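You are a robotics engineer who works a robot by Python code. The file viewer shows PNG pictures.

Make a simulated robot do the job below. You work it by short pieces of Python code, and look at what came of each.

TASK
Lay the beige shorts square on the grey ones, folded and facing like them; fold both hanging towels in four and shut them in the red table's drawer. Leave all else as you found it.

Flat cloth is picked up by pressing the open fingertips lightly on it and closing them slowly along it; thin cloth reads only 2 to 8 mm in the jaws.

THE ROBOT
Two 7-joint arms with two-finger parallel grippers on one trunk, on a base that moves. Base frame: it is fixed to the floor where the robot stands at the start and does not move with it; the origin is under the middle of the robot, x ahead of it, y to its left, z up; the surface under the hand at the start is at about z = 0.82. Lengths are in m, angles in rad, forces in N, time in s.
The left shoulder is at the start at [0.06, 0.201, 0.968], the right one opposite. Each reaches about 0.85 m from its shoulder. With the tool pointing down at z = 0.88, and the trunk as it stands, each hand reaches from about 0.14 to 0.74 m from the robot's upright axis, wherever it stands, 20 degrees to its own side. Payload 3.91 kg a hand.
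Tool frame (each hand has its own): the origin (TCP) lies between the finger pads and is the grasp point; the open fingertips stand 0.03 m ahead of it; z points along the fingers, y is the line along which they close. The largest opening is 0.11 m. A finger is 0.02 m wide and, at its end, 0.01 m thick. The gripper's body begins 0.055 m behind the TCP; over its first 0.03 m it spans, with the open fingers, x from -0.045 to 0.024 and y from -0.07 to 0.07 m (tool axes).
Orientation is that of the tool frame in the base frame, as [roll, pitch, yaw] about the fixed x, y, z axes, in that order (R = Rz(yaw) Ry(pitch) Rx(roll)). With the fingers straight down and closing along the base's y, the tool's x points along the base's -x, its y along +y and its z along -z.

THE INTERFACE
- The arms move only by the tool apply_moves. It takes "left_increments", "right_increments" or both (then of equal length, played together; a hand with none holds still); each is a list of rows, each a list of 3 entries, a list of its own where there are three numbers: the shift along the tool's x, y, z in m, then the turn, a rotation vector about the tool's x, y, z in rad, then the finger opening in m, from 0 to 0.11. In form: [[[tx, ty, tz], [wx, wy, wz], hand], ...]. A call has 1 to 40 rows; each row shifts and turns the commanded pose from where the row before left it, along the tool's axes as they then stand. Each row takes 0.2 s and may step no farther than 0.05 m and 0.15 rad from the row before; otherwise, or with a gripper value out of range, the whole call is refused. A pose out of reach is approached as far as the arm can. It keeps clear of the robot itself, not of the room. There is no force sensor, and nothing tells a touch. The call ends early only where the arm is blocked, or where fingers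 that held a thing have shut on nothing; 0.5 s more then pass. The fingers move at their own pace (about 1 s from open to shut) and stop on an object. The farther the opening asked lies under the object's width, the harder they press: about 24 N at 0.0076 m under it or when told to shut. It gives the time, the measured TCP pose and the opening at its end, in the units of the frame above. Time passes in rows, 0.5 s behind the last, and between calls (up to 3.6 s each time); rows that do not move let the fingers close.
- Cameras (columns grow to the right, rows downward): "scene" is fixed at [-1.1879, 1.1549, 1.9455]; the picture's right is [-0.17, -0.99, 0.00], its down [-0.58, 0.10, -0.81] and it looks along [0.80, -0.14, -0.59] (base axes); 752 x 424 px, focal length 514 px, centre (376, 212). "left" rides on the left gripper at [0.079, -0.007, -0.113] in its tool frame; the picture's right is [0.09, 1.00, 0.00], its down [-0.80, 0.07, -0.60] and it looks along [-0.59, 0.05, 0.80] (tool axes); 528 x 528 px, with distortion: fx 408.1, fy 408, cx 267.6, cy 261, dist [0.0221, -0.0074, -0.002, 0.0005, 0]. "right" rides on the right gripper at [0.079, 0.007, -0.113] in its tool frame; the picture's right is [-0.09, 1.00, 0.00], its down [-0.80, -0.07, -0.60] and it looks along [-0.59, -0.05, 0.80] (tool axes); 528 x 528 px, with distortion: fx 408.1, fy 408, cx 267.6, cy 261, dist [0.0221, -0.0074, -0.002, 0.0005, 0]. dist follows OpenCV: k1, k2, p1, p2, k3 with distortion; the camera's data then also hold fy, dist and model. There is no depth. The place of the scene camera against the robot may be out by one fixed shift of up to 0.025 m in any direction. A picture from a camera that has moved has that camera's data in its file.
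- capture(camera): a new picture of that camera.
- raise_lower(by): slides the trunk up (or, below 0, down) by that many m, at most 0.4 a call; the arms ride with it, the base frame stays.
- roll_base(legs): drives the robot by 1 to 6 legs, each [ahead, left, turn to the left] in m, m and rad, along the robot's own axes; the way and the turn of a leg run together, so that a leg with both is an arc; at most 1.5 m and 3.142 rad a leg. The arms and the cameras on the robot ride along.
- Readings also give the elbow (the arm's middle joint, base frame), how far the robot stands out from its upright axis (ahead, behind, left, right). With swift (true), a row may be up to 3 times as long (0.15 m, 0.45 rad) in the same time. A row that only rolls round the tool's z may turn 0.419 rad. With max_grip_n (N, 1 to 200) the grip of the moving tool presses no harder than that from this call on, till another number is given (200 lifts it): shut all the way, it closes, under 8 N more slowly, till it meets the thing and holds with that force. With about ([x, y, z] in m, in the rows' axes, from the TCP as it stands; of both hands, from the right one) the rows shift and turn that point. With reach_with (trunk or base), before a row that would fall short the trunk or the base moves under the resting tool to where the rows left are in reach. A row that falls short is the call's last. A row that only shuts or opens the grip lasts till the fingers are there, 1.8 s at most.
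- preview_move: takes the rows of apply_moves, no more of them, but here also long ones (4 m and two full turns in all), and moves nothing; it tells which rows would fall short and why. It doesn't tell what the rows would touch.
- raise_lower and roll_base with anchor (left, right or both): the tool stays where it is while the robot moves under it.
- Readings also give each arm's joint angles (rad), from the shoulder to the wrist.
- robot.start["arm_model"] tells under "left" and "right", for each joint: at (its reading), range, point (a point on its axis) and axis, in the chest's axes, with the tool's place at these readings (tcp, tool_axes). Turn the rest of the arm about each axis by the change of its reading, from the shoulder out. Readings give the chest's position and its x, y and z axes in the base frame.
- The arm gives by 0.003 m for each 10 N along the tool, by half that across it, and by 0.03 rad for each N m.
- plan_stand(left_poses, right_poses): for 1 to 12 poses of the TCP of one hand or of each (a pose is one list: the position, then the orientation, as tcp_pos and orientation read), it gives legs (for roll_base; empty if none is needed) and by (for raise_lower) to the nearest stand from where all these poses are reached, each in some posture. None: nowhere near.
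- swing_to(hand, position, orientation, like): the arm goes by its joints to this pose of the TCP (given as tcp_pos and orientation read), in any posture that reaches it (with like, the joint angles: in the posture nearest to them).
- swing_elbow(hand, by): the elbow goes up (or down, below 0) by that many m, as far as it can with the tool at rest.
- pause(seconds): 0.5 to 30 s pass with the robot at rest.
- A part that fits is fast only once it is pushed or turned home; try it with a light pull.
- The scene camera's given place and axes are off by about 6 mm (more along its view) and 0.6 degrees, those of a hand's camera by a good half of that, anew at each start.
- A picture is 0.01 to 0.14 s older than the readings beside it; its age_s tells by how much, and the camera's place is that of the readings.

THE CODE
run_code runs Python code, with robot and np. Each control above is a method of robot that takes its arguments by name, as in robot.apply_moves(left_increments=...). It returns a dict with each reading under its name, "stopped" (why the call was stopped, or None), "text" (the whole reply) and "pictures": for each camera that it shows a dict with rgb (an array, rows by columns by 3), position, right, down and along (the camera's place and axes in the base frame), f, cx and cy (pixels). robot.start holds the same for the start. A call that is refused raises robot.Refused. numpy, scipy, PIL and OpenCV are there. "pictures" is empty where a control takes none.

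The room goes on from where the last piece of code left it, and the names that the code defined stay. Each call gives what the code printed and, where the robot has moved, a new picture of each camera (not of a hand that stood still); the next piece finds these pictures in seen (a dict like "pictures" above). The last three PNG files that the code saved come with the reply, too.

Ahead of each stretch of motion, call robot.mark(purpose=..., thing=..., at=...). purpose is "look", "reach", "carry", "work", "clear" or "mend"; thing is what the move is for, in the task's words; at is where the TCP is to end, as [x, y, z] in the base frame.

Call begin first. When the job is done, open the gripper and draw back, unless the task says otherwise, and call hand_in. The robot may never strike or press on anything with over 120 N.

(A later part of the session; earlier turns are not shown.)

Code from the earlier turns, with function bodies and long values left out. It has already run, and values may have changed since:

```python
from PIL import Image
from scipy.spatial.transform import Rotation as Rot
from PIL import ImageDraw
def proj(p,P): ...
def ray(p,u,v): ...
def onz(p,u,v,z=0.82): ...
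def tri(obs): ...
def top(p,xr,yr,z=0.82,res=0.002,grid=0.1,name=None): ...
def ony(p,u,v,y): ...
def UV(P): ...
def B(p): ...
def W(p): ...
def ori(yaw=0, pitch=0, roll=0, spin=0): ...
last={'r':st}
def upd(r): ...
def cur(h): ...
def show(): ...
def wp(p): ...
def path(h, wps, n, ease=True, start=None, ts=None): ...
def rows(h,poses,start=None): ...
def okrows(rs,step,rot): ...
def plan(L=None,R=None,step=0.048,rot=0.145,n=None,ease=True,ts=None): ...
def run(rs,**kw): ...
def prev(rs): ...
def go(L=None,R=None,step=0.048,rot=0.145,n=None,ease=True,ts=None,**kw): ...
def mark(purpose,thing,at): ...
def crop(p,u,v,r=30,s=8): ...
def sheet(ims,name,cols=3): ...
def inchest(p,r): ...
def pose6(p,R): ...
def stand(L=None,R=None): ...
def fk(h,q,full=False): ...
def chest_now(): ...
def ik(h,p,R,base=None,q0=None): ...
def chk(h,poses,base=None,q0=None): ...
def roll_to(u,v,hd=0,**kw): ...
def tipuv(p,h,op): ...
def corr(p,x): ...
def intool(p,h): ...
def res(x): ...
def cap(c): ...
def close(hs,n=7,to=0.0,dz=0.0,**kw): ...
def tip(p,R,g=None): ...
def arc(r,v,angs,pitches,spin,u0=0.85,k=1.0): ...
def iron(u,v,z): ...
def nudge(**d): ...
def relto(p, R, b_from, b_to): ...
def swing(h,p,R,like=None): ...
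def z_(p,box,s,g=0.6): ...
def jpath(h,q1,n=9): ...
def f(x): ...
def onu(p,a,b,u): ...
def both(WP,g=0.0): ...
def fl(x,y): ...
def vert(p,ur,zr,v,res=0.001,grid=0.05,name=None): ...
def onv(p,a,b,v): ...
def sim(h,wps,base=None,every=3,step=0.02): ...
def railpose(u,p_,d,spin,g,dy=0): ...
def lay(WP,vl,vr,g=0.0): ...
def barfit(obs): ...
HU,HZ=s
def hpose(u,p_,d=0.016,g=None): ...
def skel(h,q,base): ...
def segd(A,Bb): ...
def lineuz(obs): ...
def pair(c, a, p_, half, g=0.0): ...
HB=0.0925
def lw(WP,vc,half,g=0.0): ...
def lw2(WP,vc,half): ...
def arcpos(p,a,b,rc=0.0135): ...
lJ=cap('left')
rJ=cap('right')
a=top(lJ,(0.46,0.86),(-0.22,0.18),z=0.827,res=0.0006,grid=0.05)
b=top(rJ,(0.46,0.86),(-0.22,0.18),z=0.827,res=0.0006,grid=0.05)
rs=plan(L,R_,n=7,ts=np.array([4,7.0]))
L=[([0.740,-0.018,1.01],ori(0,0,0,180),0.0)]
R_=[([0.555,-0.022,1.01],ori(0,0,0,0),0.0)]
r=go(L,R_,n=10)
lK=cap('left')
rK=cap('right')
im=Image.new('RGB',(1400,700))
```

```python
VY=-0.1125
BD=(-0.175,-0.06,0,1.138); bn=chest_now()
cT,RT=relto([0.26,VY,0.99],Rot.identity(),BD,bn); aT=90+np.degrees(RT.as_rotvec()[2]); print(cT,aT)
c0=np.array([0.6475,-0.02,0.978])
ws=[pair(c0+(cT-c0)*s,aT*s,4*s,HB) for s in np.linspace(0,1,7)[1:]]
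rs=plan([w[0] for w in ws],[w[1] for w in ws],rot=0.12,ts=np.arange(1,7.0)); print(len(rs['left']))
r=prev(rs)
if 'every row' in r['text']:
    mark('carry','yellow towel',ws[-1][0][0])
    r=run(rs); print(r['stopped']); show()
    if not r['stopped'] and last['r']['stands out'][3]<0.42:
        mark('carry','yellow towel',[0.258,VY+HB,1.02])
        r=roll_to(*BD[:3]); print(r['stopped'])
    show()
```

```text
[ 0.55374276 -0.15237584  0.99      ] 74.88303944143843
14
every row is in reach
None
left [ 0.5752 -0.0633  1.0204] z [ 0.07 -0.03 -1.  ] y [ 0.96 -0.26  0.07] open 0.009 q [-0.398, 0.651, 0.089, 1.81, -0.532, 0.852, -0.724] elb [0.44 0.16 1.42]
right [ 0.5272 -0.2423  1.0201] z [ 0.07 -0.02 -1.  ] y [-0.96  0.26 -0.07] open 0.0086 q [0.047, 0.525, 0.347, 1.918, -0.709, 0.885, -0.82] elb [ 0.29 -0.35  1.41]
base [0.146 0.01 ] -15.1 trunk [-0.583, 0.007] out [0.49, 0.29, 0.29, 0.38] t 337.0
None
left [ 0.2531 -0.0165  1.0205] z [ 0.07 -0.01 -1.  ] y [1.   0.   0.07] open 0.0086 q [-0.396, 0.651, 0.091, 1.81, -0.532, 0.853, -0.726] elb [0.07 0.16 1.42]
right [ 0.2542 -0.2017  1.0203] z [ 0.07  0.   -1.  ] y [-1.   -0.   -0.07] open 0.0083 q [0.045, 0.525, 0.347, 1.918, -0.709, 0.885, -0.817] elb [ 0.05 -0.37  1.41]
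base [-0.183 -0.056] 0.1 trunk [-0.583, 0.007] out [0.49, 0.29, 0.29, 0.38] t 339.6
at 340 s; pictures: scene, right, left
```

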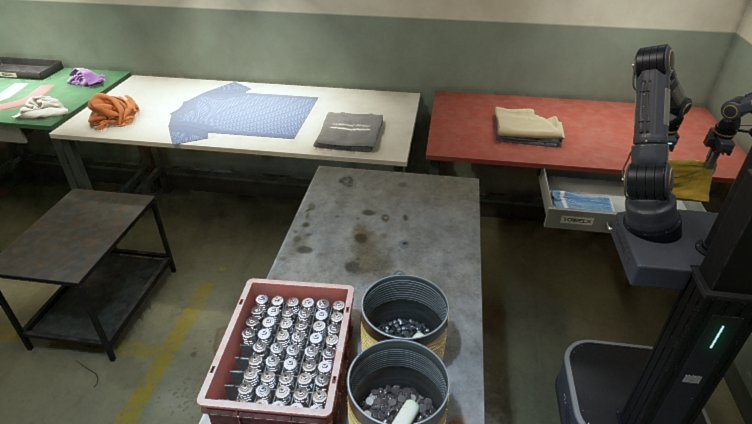

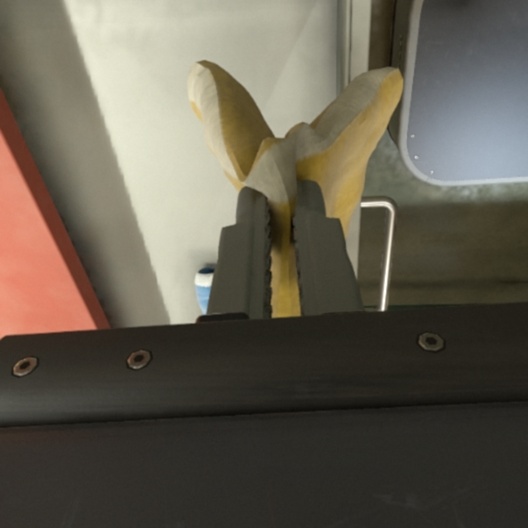

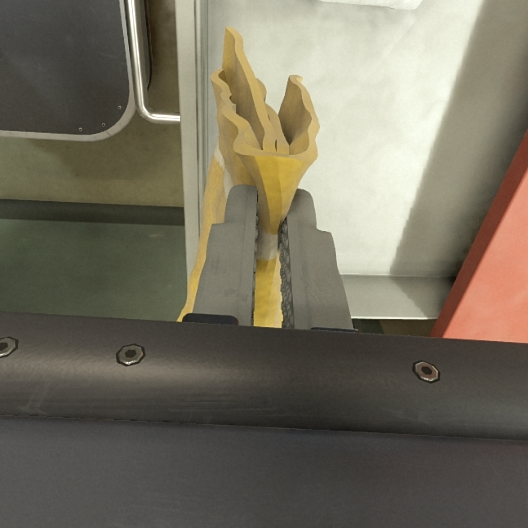

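```python
lM=cap('left'); rM=cap('right'); s=cap('scene')
im=Image.new('RGB',(1440,720)); im.paste(crop(s,692,180,40,9),(0,0)); im.paste(crop(rM,295,120,120,3),(720,0)); im.save('a.png')
for a in [(198,63),(397,70)]: print([onz(rM,*a,z).round(3) for z in (0.87,0.89,0.91)])
for a in [(228,28),(291,77),(213,75)]: print([onz(lM,*a,z).round(3) for z in (0.85,0.87,0.89)])
```

```text
[array([ 0.308, -0.232,  0.87 ]), array([ 0.303, -0.235,  0.89 ]), array([ 0.298, -0.239,  0.91 ])]
[array([ 0.193, -0.219,  0.87 ]), array([ 0.197, -0.224,  0.89 ]), array([ 0.201, -0.228,  0.91 ])]
[array([0.237, 0.024, 0.85 ]), array([0.237, 0.027, 0.87 ]), array([0.237, 0.03 , 0.89 ])]
[array([ 0.277, -0.   ,  0.85 ]), array([0.275, 0.004, 0.87 ]), array([0.272, 0.009, 0.89 ])]
[array([ 0.228, -0.002,  0.85 ]), array([0.229, 0.002, 0.87 ]), array([0.229, 0.007, 0.89 ])]
at 343 s; pictures: a.png
```

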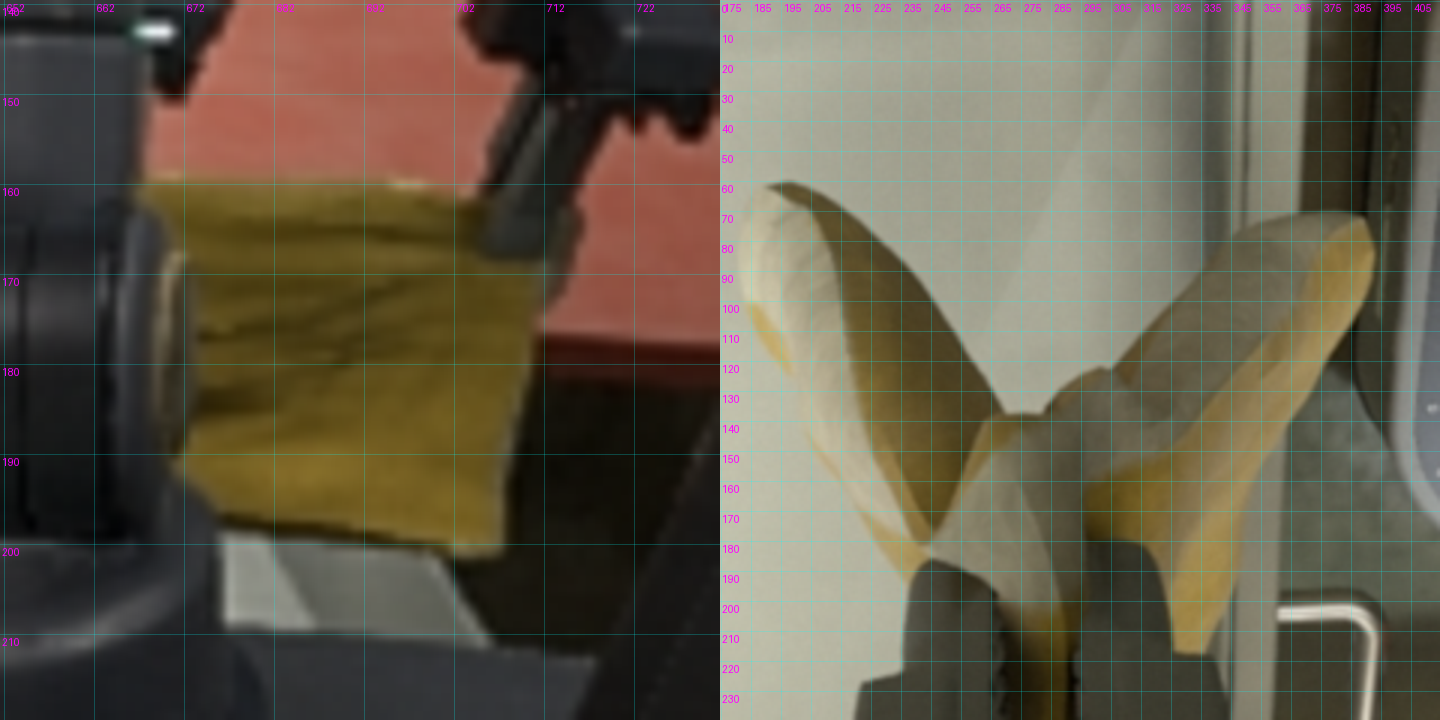

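```python
print(tri([(s,706.5,200.5),(rM,397,70)]))
WP=[(0.185,0.975,3),(0.138,0.925,1),(0.133,0.866,0),(0.175,0.856,0),(0.225,0.84,-3),(0.27,0.808,-8)]
L,R_=lw(WP,VY,HB)
rs=plan(L,R_,step=0.032); print(len(rs['left']))
r=prev(rs)
if 'every row' in r['text']:
    mark('carry','yellow towel',L[-1][0])
    r=run(rs); print(r['stopped'])
show()
```

```text
(array([ 0.19684133, -0.22055554,  0.88453657]), [0.001973472636934647, 0.001973472636934763])
17
every row is in reach
None
left [ 0.275  -0.0186  0.8381] z [-0.13 -0.   -0.99] y [ 0.99 -0.   -0.13] open 0.0086 q [-0.199, 1.155, 0.112, 1.56, -0.609, 0.754, -0.782] elb [0.18 0.13 1.29]
right [ 0.2746 -0.2037  0.8381] z [-0.14 -0.   -0.99] y [-0.99  0.    0.14] open 0.0083 q [0.136, 1.049, 0.244, 1.676, -0.846, 0.785, -0.82] elb [ 0.17 -0.35  1.28]
base [-0.183 -0.056] 0.1 trunk [-0.583, 0.007] out [0.54, 0.29, 0.29, 0.37] t 347.2
at 347 s; pictures: scene, right, left
```

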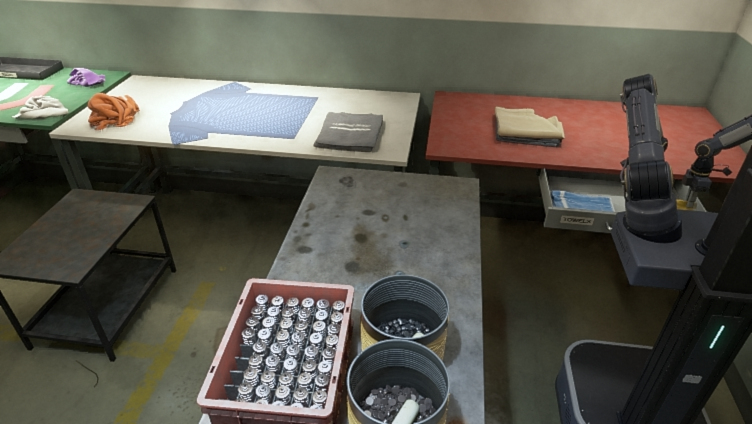

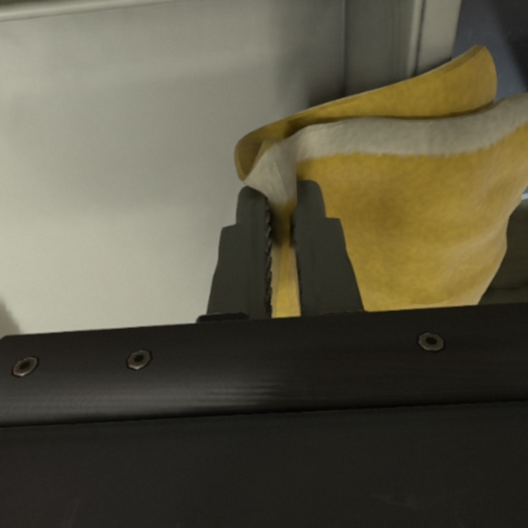

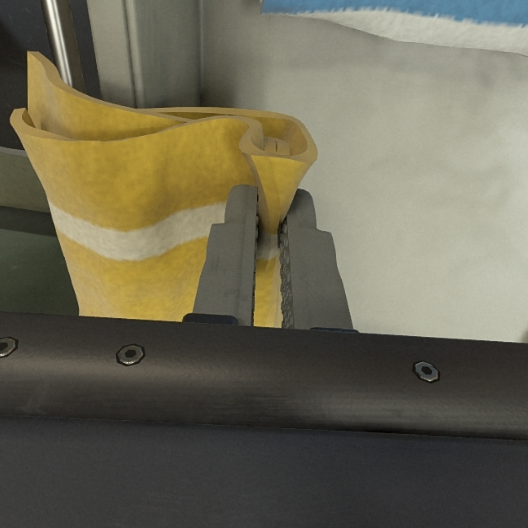

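```python
rN=cap('right'); lN=cap('left'); print(onz(rN,485,45,0.79).round(3),onz(lN,30,50,0.785).round(3))
WP=[(0.32,0.768,-13),(0.355,0.746,-16),(0.377,0.737,-16)]
L,R_=lw(WP,VY,HB)
rs=plan(L,R_,step=0.022); print(len(rs['left']))
r=prev(rs)
if 'every row' in r['text']:
    mark('carry','yellow towel',L[-1][0])
    r=run(rs); print(r['stopped'])
show()
```

```text
[ 0.187 -0.247  0.79 ] [0.17  0.022 0.785]
8
every row is in reach
None
left [ 0.3846 -0.0197  0.7649] z [-0.28  0.   -0.96] y [ 0.96  0.   -0.28] open 0.0086 q [-0.103, 1.607, 0.183, 0.709, -0.515, 1.222, -1.119] elb [0.21 0.11 1.14]
right [ 0.3856 -0.2044  0.765 ] z [-0.28  0.   -0.96] y [-0.96  0.    0.28] open 0.0083 q [0.147, 1.485, 0.3, 0.873, -0.712, 1.19, -1.185] elb [ 0.21 -0.31  1.15]
base [-0.183 -0.056] 0.1 trunk [-0.583, 0.007] out [0.68, 0.29, 0.29, 0.34] t 349.3
at 349 s; pictures: scene, right, left
```

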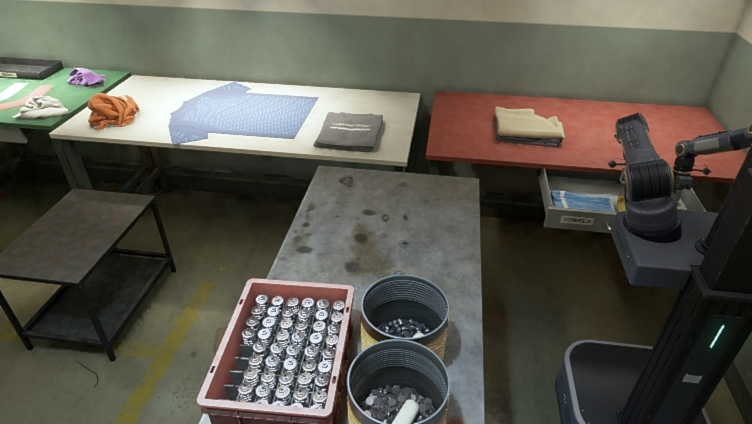

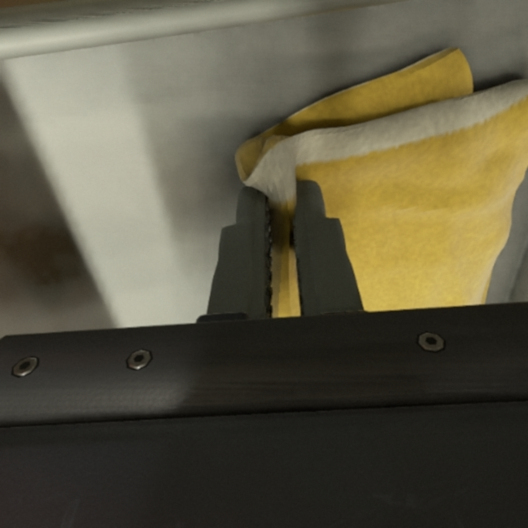

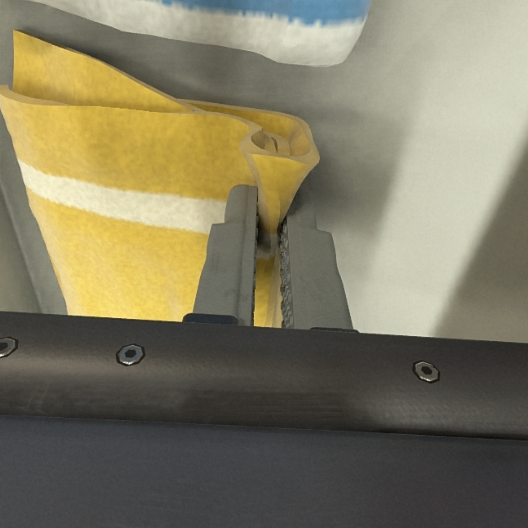

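```python
L,R_=lw2([(0.378,0.738,-16,0.03),(0.38,0.742,-15,0.06),(0.385,0.785,-8,0.06),(0.34,0.90,0,0.06)],VY,HB)
rs=plan(L,R_,n=11,ts=np.array([2.5,5,7.5,11.0]),ease=False); print([okrows(v,0.05,0.15) for v in rs.values()])
r=prev(rs)
if 'every row' in r['text']:
    mark('clear','yellow towel',L[-1][0])
    r=run(rs); print(r['stopped'])
show()
lO=cap('left'); rO=cap('right')
a=top(lO,(0.18,0.50),(-0.30,0.06),z=0.728,res=0.0005,grid=0.05); b=top(rO,(0.18,0.50),(-0.30,0.06),z=0.728,res=0.0005,grid=0.05)
im=Image.new('RGB',(a.width*2,a.height)); im.paste(a,(0,0)); im.paste(b,(a.width,0)); im.save('a.png')
```

```text
[True, True]
every row is in reach
None
left [ 0.3401 -0.0206  0.9309] z [-0.  0. -1.] y [ 1.  0. -0.] open 0.0598 q [-0.239, 1.011, 0.136, 1.442, -0.586, 0.902, -0.84] elb [0.16 0.14 1.33]
right [ 0.3391 -0.2049  0.9303] z [ 0. -0. -1.] y [-1.  0. -0.] open 0.0598 q [0.112, 0.897, 0.325, 1.569, -0.794, 0.915, -0.899] elb [ 0.14 -0.36  1.33]
base [-0.183 -0.056] 0.1 trunk [-0.583, 0.007] out [0.58, 0.29, 0.29, 0.38] t 352.7
at 353 s; pictures: scene, right, left, a.png
```

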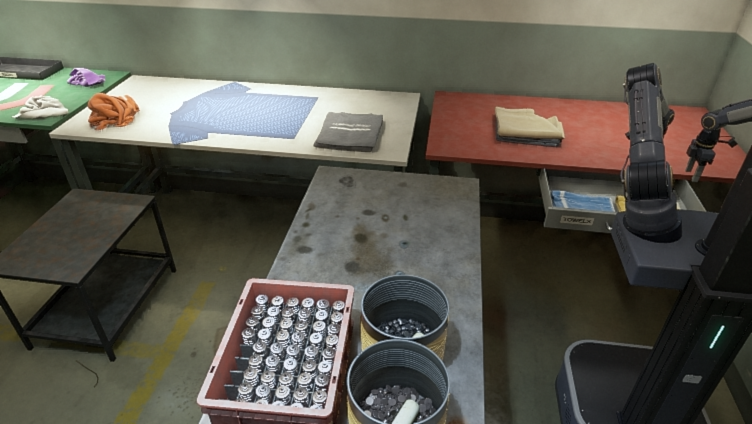

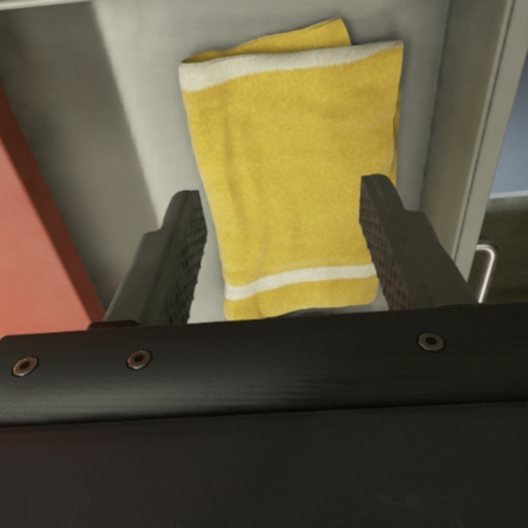

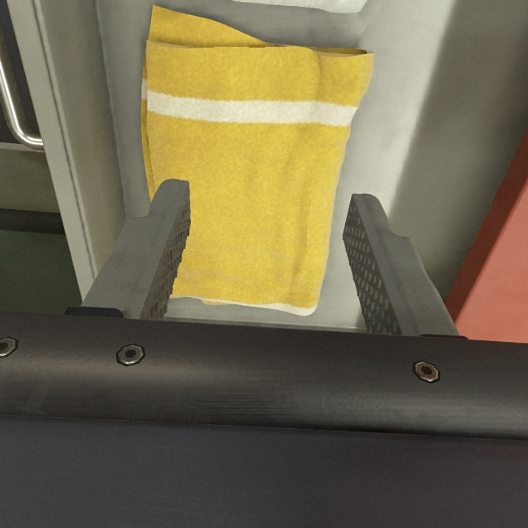

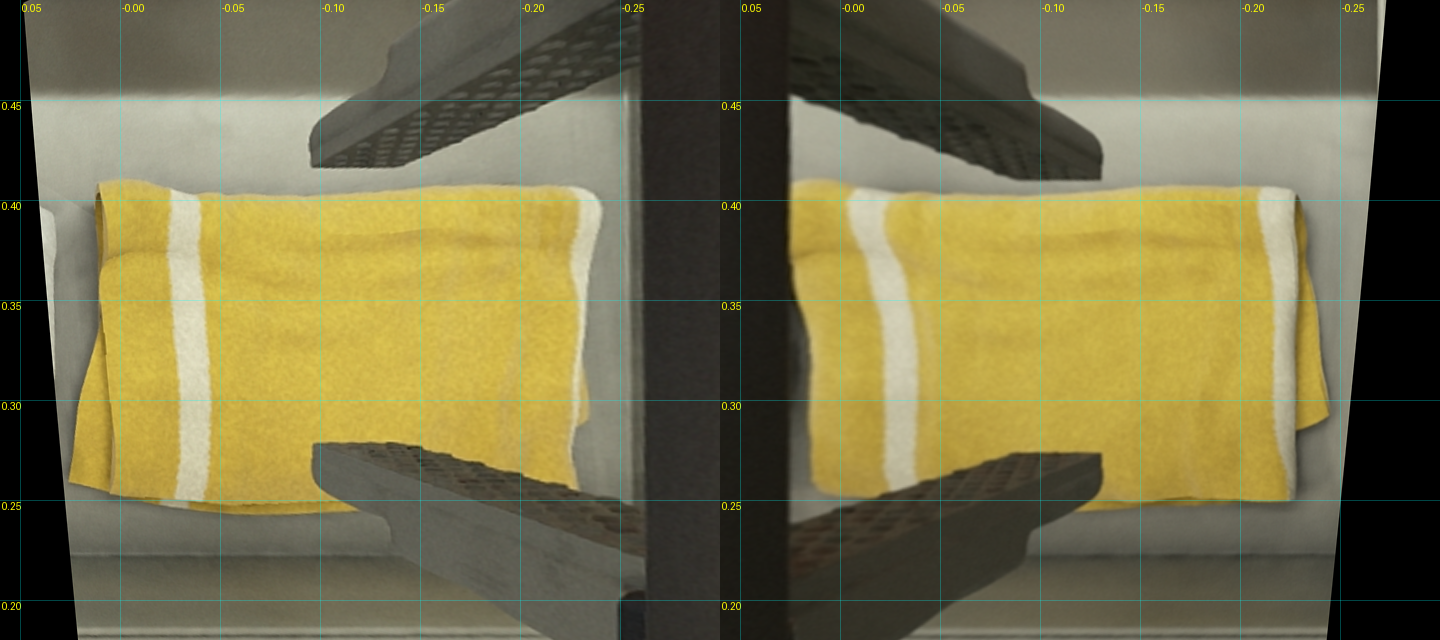

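```python
im=Image.new('RGB',(1500,1000))
im.paste(Image.fromarray(rO['rgb'][0:125,160:410+0]).resize((1000,500),Image.BICUBIC),(0,0))
im.paste(Image.fromarray(lO['rgb'][0:125,135:385]).resize((1000,500),Image.BICUBIC),(0,500))
im.paste(Image.fromarray(lO['rgb'][250:340,160:340]).resize((500,250),Image.BICUBIC),(1000,0))
im.paste(Image.fromarray(rO['rgb'][250:340,210:390]).resize((500,250),Image.BICUBIC),(1000,250))
s=cap('scene'); im.paste(Image.fromarray(s['rgb'][95:235,490:630]).resize((500,500),Image.BICUBIC),(1000,500))
im.save('a.png')
```

```text
at 353 s; pictures: a.png
```

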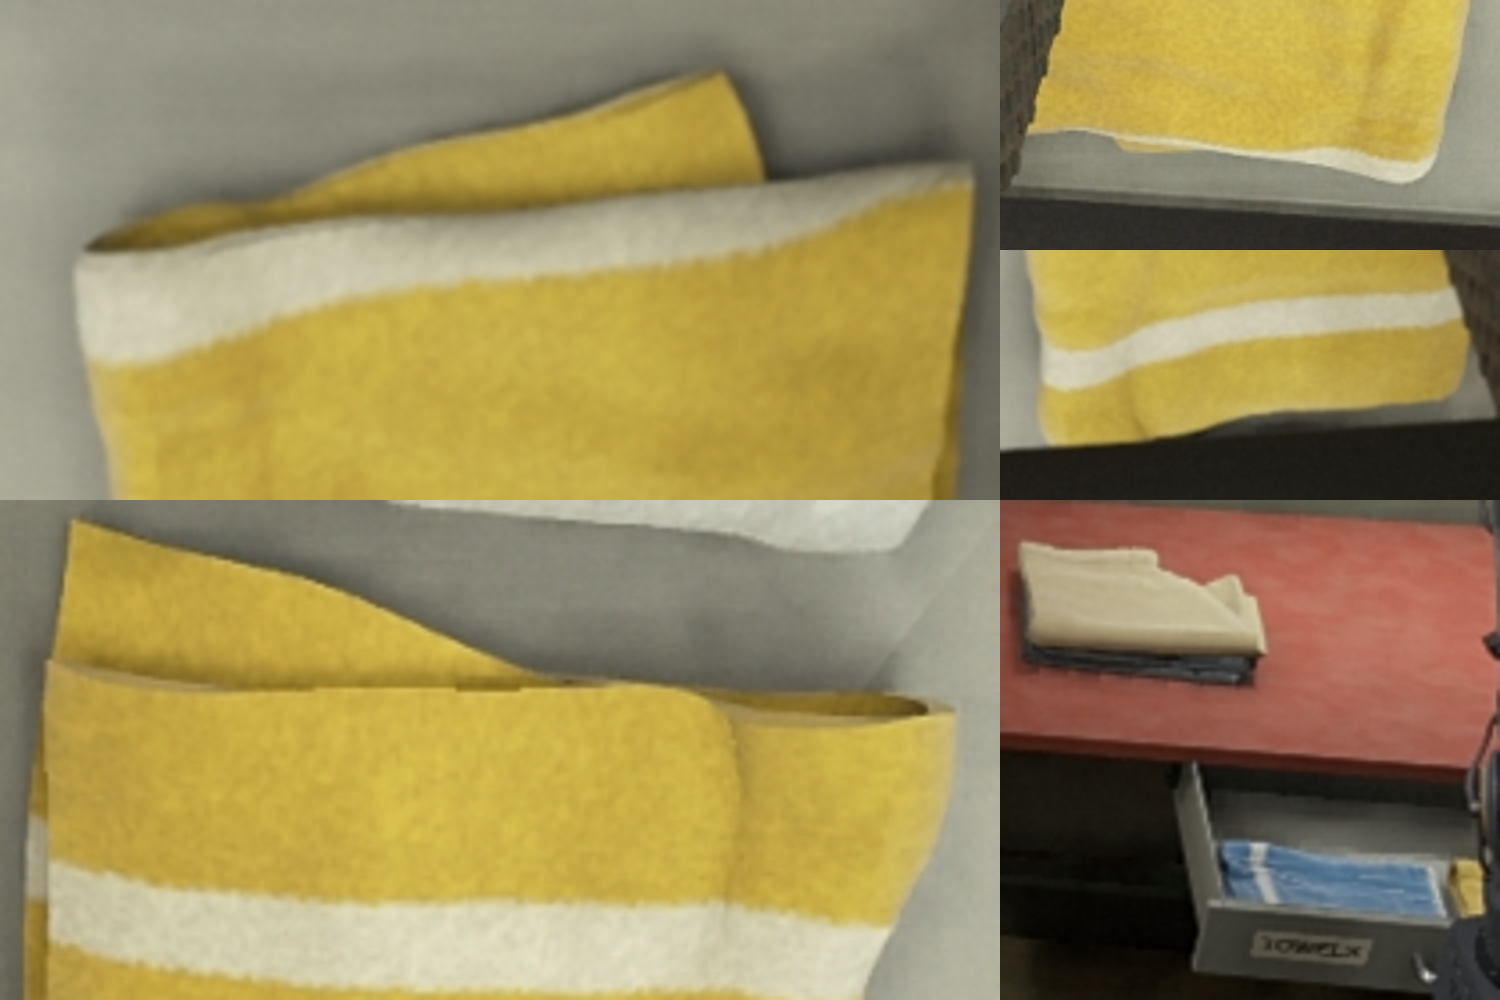

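```python
U0=HU-0.31
for p0 in (18,25):
    wps=[(np.array([0.21,0.005,0.915]),ori(0,p0*0.4,0,90),0.045),hpose(U0,p0,d=-0.06,g=0.034),hpose(U0,p0,d=0.016,g=0.034)]
    rs=plan(L=wps); print(p0,len(rs['left'])); r=prev(rs)
    w2=wps+[hpose(0.30,32,g=0.034),hpose(HU,45,g=0.034)]
    rs2=plan(L=w2); r=prev(rs2)
sim('left',w2,every=4)
```

```text
18 10
every row is in reach
every row is in reach
25 11
every row is in reach
every row is in reach
left [ 0.306 -0.013  0.93 ] [-0.27  0.94  0.1   1.62 -0.63  0.77 -0.75] 0.0 0.0 [0.14 0.15 1.35]
left [ 0.264 -0.004  0.926] [-0.34  0.86  0.02  1.84 -0.71  0.6  -0.61] 0.0 0.0 [0.12 0.14 1.38]
left [0.219 0.004 0.917] [-0.5   0.82 -0.14  2.05 -0.84  0.39 -0.4 ] 0.0 0.0 [0.09 0.11 1.4 ]
left [0.167 0.01  0.893] [-1.    1.01 -0.62  2.28 -0.82 -0.1  -0.16] 0.0 0.0 [ 0.03 -0.02  1.39]
left [0.123 0.014 0.844] [-1.31  1.45 -0.71  2.41 -0.39 -0.55 -0.17] 0.0 0.0 [-0.03 -0.15  1.29]
left [0.135 0.014 0.779] [-1.29  1.73 -0.65  2.27 -0.23 -0.66 -0.16] 0.0 0.0 [-0.03 -0.18  1.2 ]
left [0.178 0.014 0.76 ] [-1.2   1.78 -0.71  2.14 -0.27 -0.64 -0.16] 0.0 0.0 [ 0.   -0.17  1.18]
left [0.244 0.014 0.76 ] [-1.08  1.76 -0.81  1.98 -0.35 -0.57 -0.17] 0.0 0.0 [ 0.04 -0.15  1.18]
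left [0.307 0.014 0.759] [-0.97  1.76 -0.87  1.82 -0.4  -0.51 -0.17] 0.0 0.0 [ 0.07 -0.14  1.17]
left [0.361 0.014 0.759] [-0.9   1.79 -0.93  1.66 -0.39 -0.46 -0.17] 0.0 0.0 [ 0.09 -0.12  1.16]
left [0.407 0.014 0.758] [-0.82  1.82 -0.98  1.52 -0.38 -0.42 -0.17] 0.0 0.0 [ 0.1  -0.11  1.14]
left [0.444 0.014 0.758] [-0.76  1.85 -1.02  1.39 -0.37 -0.38 -0.17] 0.0 0.0 [ 0.11 -0.1   1.13]
left [0.458 0.014 0.758] [-0.74  1.86 -1.03  1.33 -0.36 -0.36 -0.17] 0.0 0.0 [ 0.12 -0.09  1.12]
at 353 s; pictures: scene
```

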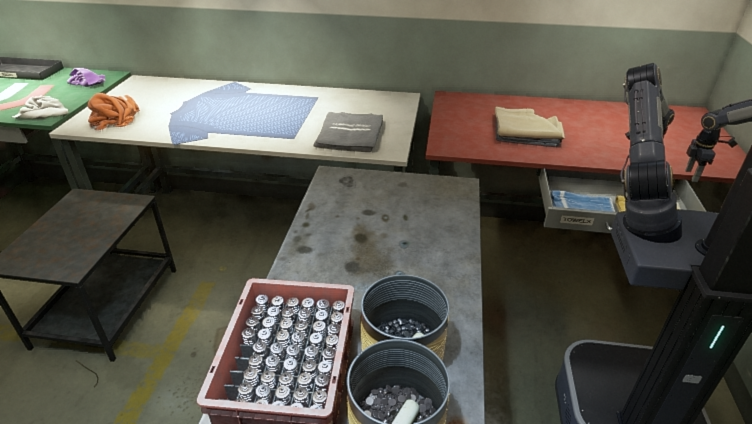

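```python
pp=np.array([0.143,0.014,0.875]);Rp=ori(0,22,0,90)
q=chk('left',[(pp,Rp)],q0=[-0.1,1.0,0.45,2.2,-1.9,0.7,0.5]); jpath('left',q,11)
q2=chk('left',[hpose(U0,24,d=-0.04)[:2],hpose(U0,24)[:2],hpose(0.3,33)[:2],hpose(HU,45)[:2]],q0=q)
```

```text
left [0.143 0.014 0.875] [-0.06  1.05  0.41  2.39 -2.14  0.95  0.82] 0.0 0.0 elb [0.17 0.19 1.3 ]
   [ 0.34 -0.02  0.9 ] z [ 0.  0. -1.] elb [0.16 0.14 1.33]
   [ 0.31 -0.    0.88] z [-0.   0.1 -1. ] elb [0.16 0.15 1.33]
   [0.29 0.02 0.87] z [ 0.01  0.18 -0.98] elb [0.16 0.15 1.33]
   [0.27 0.03 0.86] z [ 0.04  0.24 -0.97] elb [0.16 0.15 1.32]
   [0.26 0.04 0.85] z [ 0.09  0.28 -0.96] elb [0.16 0.16 1.32]
   [0.24 0.05 0.85] z [ 0.14  0.29 -0.95] elb [0.17 0.16 1.32]
   [0.23 0.05 0.84] z [ 0.2   0.28 -0.94] elb [0.17 0.17 1.31]
   [0.21 0.05 0.84] z [ 0.26  0.25 -0.93] elb [0.17 0.17 1.31]
   [0.2  0.04 0.84] z [ 0.31  0.19 -0.93] elb [0.17 0.18 1.31]
   [0.18 0.03 0.84] z [ 0.35  0.1  -0.93] elb [0.17 0.18 1.31]
   [0.15 0.01 0.85] z [ 0.37  0.   -0.93] elb [0.17 0.19 1.3 ]
left [0.13  0.014 0.812] [-0.02  1.32  0.32  2.34 -2.42  1.12  1.  ] 0.0 0.0 elb [0.21 0.17 1.22]
left [0.152 0.014 0.76 ] [ 0.03  1.44  0.24  2.19 -2.52  1.06  0.97] 0.0 0.0 elb [0.21 0.17 1.18]
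left [0.292 0.014 0.759] [ 0.03  1.38  0.2   1.86 -2.51  0.85  0.81] 0.0 0.0 elb [0.21 0.18 1.2 ]
left [0.458 0.014 0.758] [ 0.01  1.49  0.15  1.33 -2.52  0.63  0.68] 0.0 0.0 elb [0.22 0.16 1.16]
at 353 s; pictures: none, as the robot has not moved
```

```python
pp=np.array([0.143,0.014,0.888])
q=ik('left',pp,Rp,None,q)[0]
mark('reach','red table drawer',hpose(U0,24)[0])
r=swing('left',pp,Rp,q); print(r['stopped']); show()
lP=cap('left')
im=Image.fromarray(lP['rgb']).resize((1056,1056),Image.BICUBIC); d=ImageDraw.Draw(im)
for v in np.linspace(-0.05,0.08,14):
    x=proj(lP,[U0,v,HZ])*2+0.5; d.ellipse([x[0]-2,x[1]-2,x[0]+2,x[1]+2],fill=(255,0,0))
im.save('a.png')
```

```text
None
left [0.1429 0.0139 0.8887] z [ 0.37 -0.   -0.93] y [0.93 0.   0.37] open 0.0598 q [-0.061, 0.993, 0.445, 2.407, -2.079, 0.934, 0.787] elb [0.16 0.19 1.32]
right [ 0.3391 -0.2053  0.9306] z [ 0. -0. -1.] y [-1.  0. -0.] open 0.0598 q [0.112, 0.897, 0.325, 1.567, -0.794, 0.915, -0.902] elb [ 0.14 -0.36  1.33]
base [-0.183 -0.056] 0.1 trunk [-0.583, 0.007] out [0.58, 0.29, 0.33, 0.38] t 355.6
at 356 s; pictures: scene, left, a.png
```

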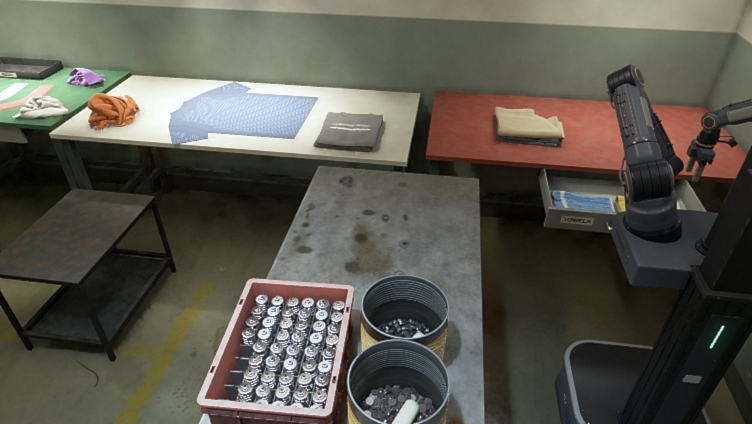

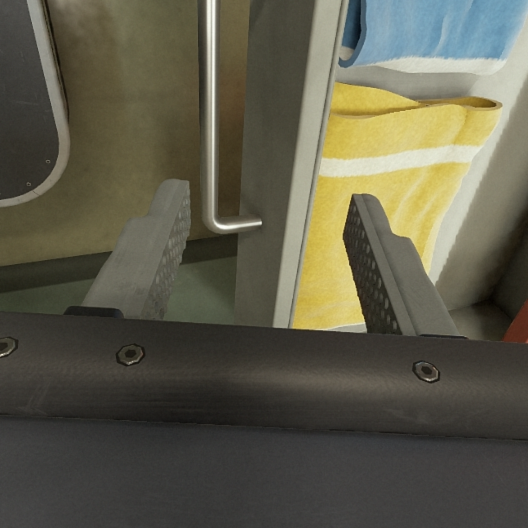

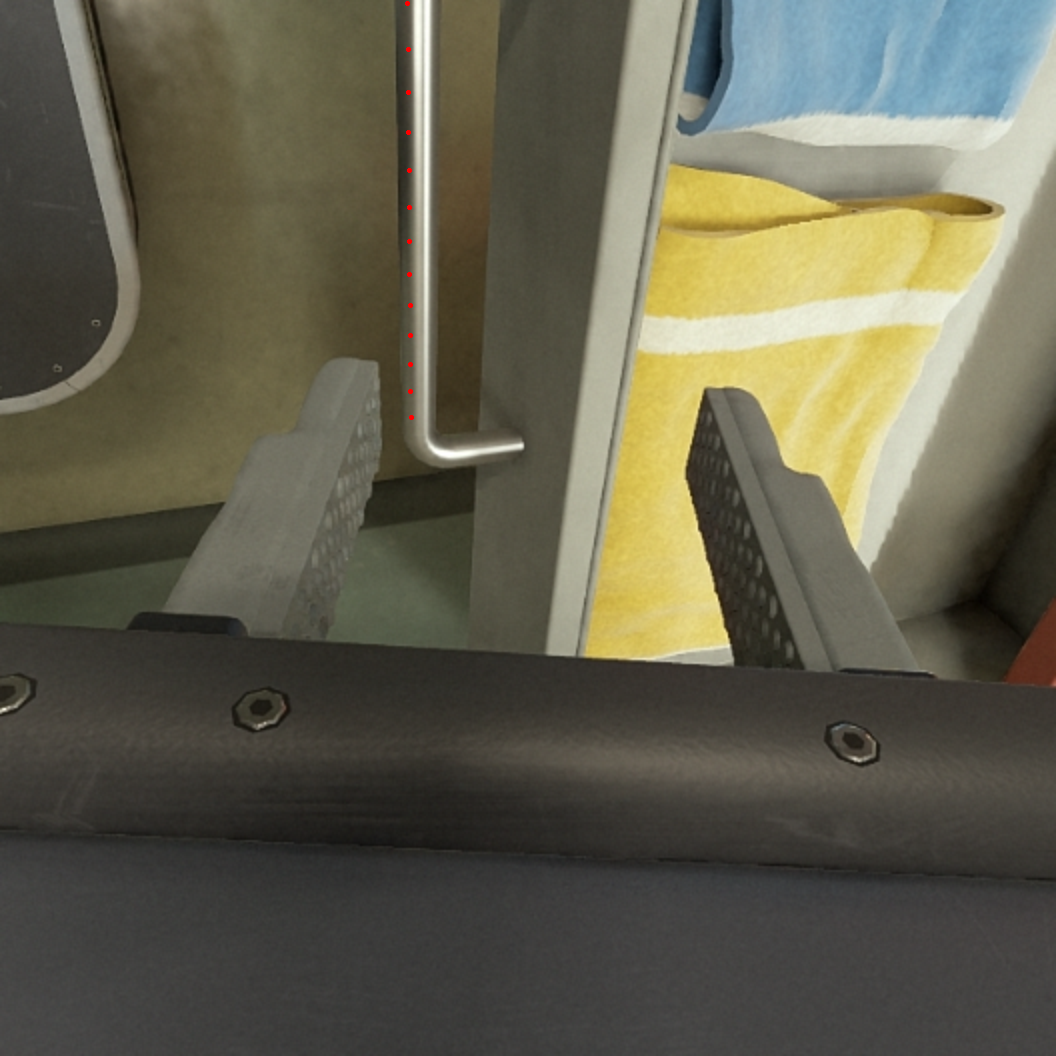

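```python
U0=0.160
wps=[hpose(U0,23,d=-0.035,g=0.034),hpose(U0,24,d=0.016,g=0.034)]
rs=plan(L=wps,step=0.03); r=prev(rs)
if 'every row' in r['text']:
    mark('reach','red table drawer',wps[-1][0])
    r=run(rs); print(r['stopped'])
    if not r['stopped']:
        r=close(['left'],n=2); print(r['stopped'],r['left_opening'])
        if 0.008<r['left_opening']<0.016:
            rs=plan(L=[hpose(0.30,33,g=0),hpose(HU-0.012,45,g=0)],step=0.028); r=prev(rs)
            if 'every row' in r['text']:
                mark('work','red table drawer',hpose(HU,45)[0])
                r=run(rs); print(r['stopped'])
show(); print(hpose(HU-0.012,45)[0])
```

```text
every row is in reach
None
None 0.0118
every row is in reach
None
left [0.4412 0.0145 0.7555] z [ 0.7   0.   -0.72] y [0.72 0.   0.7 ] open 0.0118 q [0.021, 1.482, 0.168, 1.396, -2.541, 0.667, 0.695] elb [0.21 0.16 1.17]
right [ 0.3391 -0.2051  0.9307] z [ 0. -0. -1.] y [-1.  0. -0.] open 0.0598 q [0.112, 0.899, 0.323, 1.567, -0.796, 0.913, -0.901] elb [ 0.14 -0.36  1.33]
base [-0.183 -0.056] 0.1 trunk [-0.583, 0.007] out [0.66, 0.29, 0.29, 0.38] t 361.5
[0.44623341 0.014      0.75754769]
at 362 s; pictures: scene, left
```

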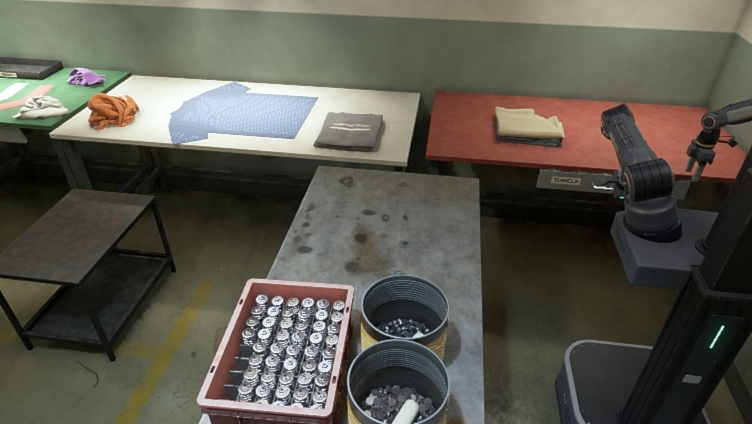

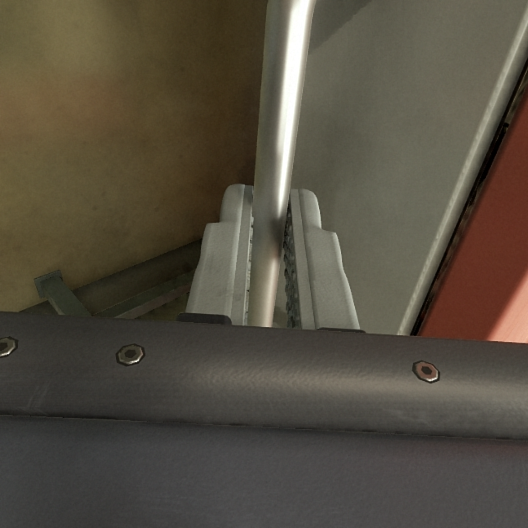

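```python
cmd=hpose(HU-0.012,45)[0][0]
for i in range(3):
    Rc=ori(0,45,0,90)
    r=run({'left':[[Rc.inv().apply([0.002,0,0]).tolist(),[0,0,0],0.0]]*2}); cmd+=0.004
    p=cur('left')[0]; print(round(cmd,4),p.round(4),'lag',round(cmd-p[0],4),r['stopped'],r['left_opening'])
    if r['stopped'] or cmd-p[0]>0.008: break
```

```text
0.4502 [0.4445 0.0146 0.7554] lag 0.0058 None 0.0118
0.4542 [0.4488 0.0145 0.7554] lag 0.0054 None 0.0118
0.4582 [0.4523 0.0145 0.7554] lag 0.006 None 0.0118
at 364 s; pictures: scene, left
```

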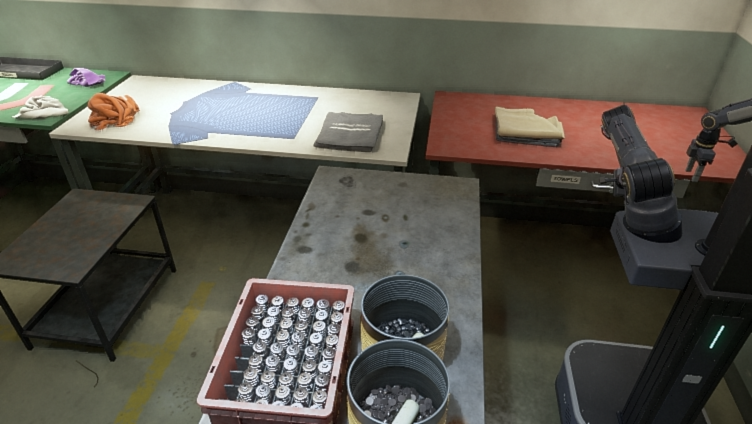

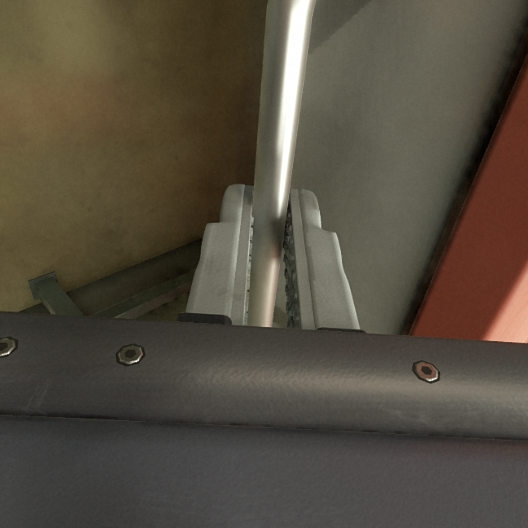

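```python
pv=cur('left')[0][0]
for i in range(5):
    r=run({'left':[[Rc.inv().apply([0.002,0,0]).tolist(),[0,0,0],0.0]]*2}); cmd+=0.004
    p=cur('left')[0]; print(round(cmd,4),p.round(4),'lag',round(cmd-p[0],4),r['stopped'],r['left_opening'])
    if r['stopped'] or cmd-p[0]>0.0082 or p[0]-pv<0.0015: break
    pv=p[0]
```

```text
0.4622 [0.4559 0.0145 0.7554] lag 0.0063 None 0.0118
0.4662 [0.4608 0.0145 0.7554] lag 0.0055 None 0.0118
0.4702 [0.4617 0.0145 0.7553] lag 0.0085 None 0.0118
at 366 s; pictures: scene, left
```

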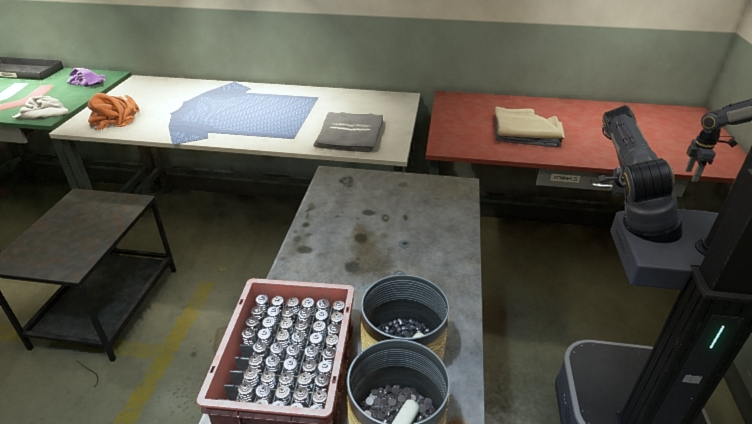

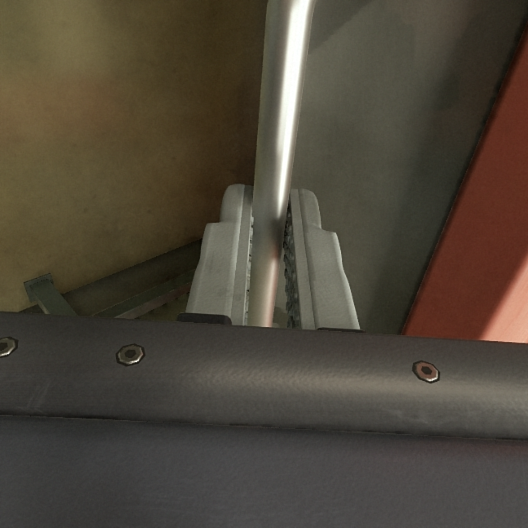

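```python
iv=lambda d: Rc.inv().apply(d).tolist()
rows_=[[iv([-0.003,0,0]),[0,0,0],0.0],[iv([0,0,0]),[0,0,0],0.022],[iv([-0.004,0,0.001]),[0,0,0],0.032],[[0,0,-0.004],[0,0,0],0.034],[[0,0,-0.012],[0,0,0],0.034],[[0,0,-0.022],[0,0,0],0.036],
       [iv([-0.025,0.004,0.018]),[0,0,0],0.045],[iv([-0.03,0.008,0.024]),[0,0,0],0.055],[iv([-0.028,0.008,0.024]),[0,0,0],0.065],[iv([-0.016,0.005,0.016]),[0,0,0],0.07]]
rs={'left':rows_}; r=prev(rs)
if 'every row' in r['text']:
    mark('clear','red table drawer',[0.33,0.04,0.865])
    r=run(rs); print(r['stopped'])
show()
lQ=cap('left'); s=cap('scene')
im=Image.fromarray(lQ['rgb']).resize((1056,1056),Image.BICUBIC); d=ImageDraw.Draw(im)
for v in np.linspace(-0.05,0.08,14):
    x=proj(lQ,[HU,v,HZ])*2+0.5; d.ellipse([x[0]-2,x[1]-2,x[0]+2,x[1]+2],fill=(255,0,0))
im.save('a.png')
Image.fromarray(s['rgb'][80:230,470:722]).resize((1512,900),Image.LANCZOS).save('s.png')
s0=robot.start['pictures']['scene']['rgb']
Image.fromarray(np.vstack([s0,s['rgb']])).resize((1128,1272),Image.LANCZOS).save('b.png')
```

```text
every row is in reach
None
left [0.3356 0.0385 0.8676] z [ 0.71  0.   -0.71] y [ 0.71 -0.    0.71] open 0.0698 q [0.035, 1.114, 0.239, 2.002, -2.574, 0.915, 0.824] elb [0.18 0.21 1.28]
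right [ 0.3391 -0.2052  0.9306] z [ 0. -0. -1.] y [-1.  0. -0.] open 0.0598 q [0.112, 0.899, 0.325, 1.569, -0.796, 0.913, -0.901] elb [ 0.14 -0.36  1.33]
base [-0.183 -0.056] 0.1 trunk [-0.583, 0.007] out [0.58, 0.29, 0.33, 0.38] t 368.7
at 369 s; pictures: scene, left, a.png, s.png, b.png
```

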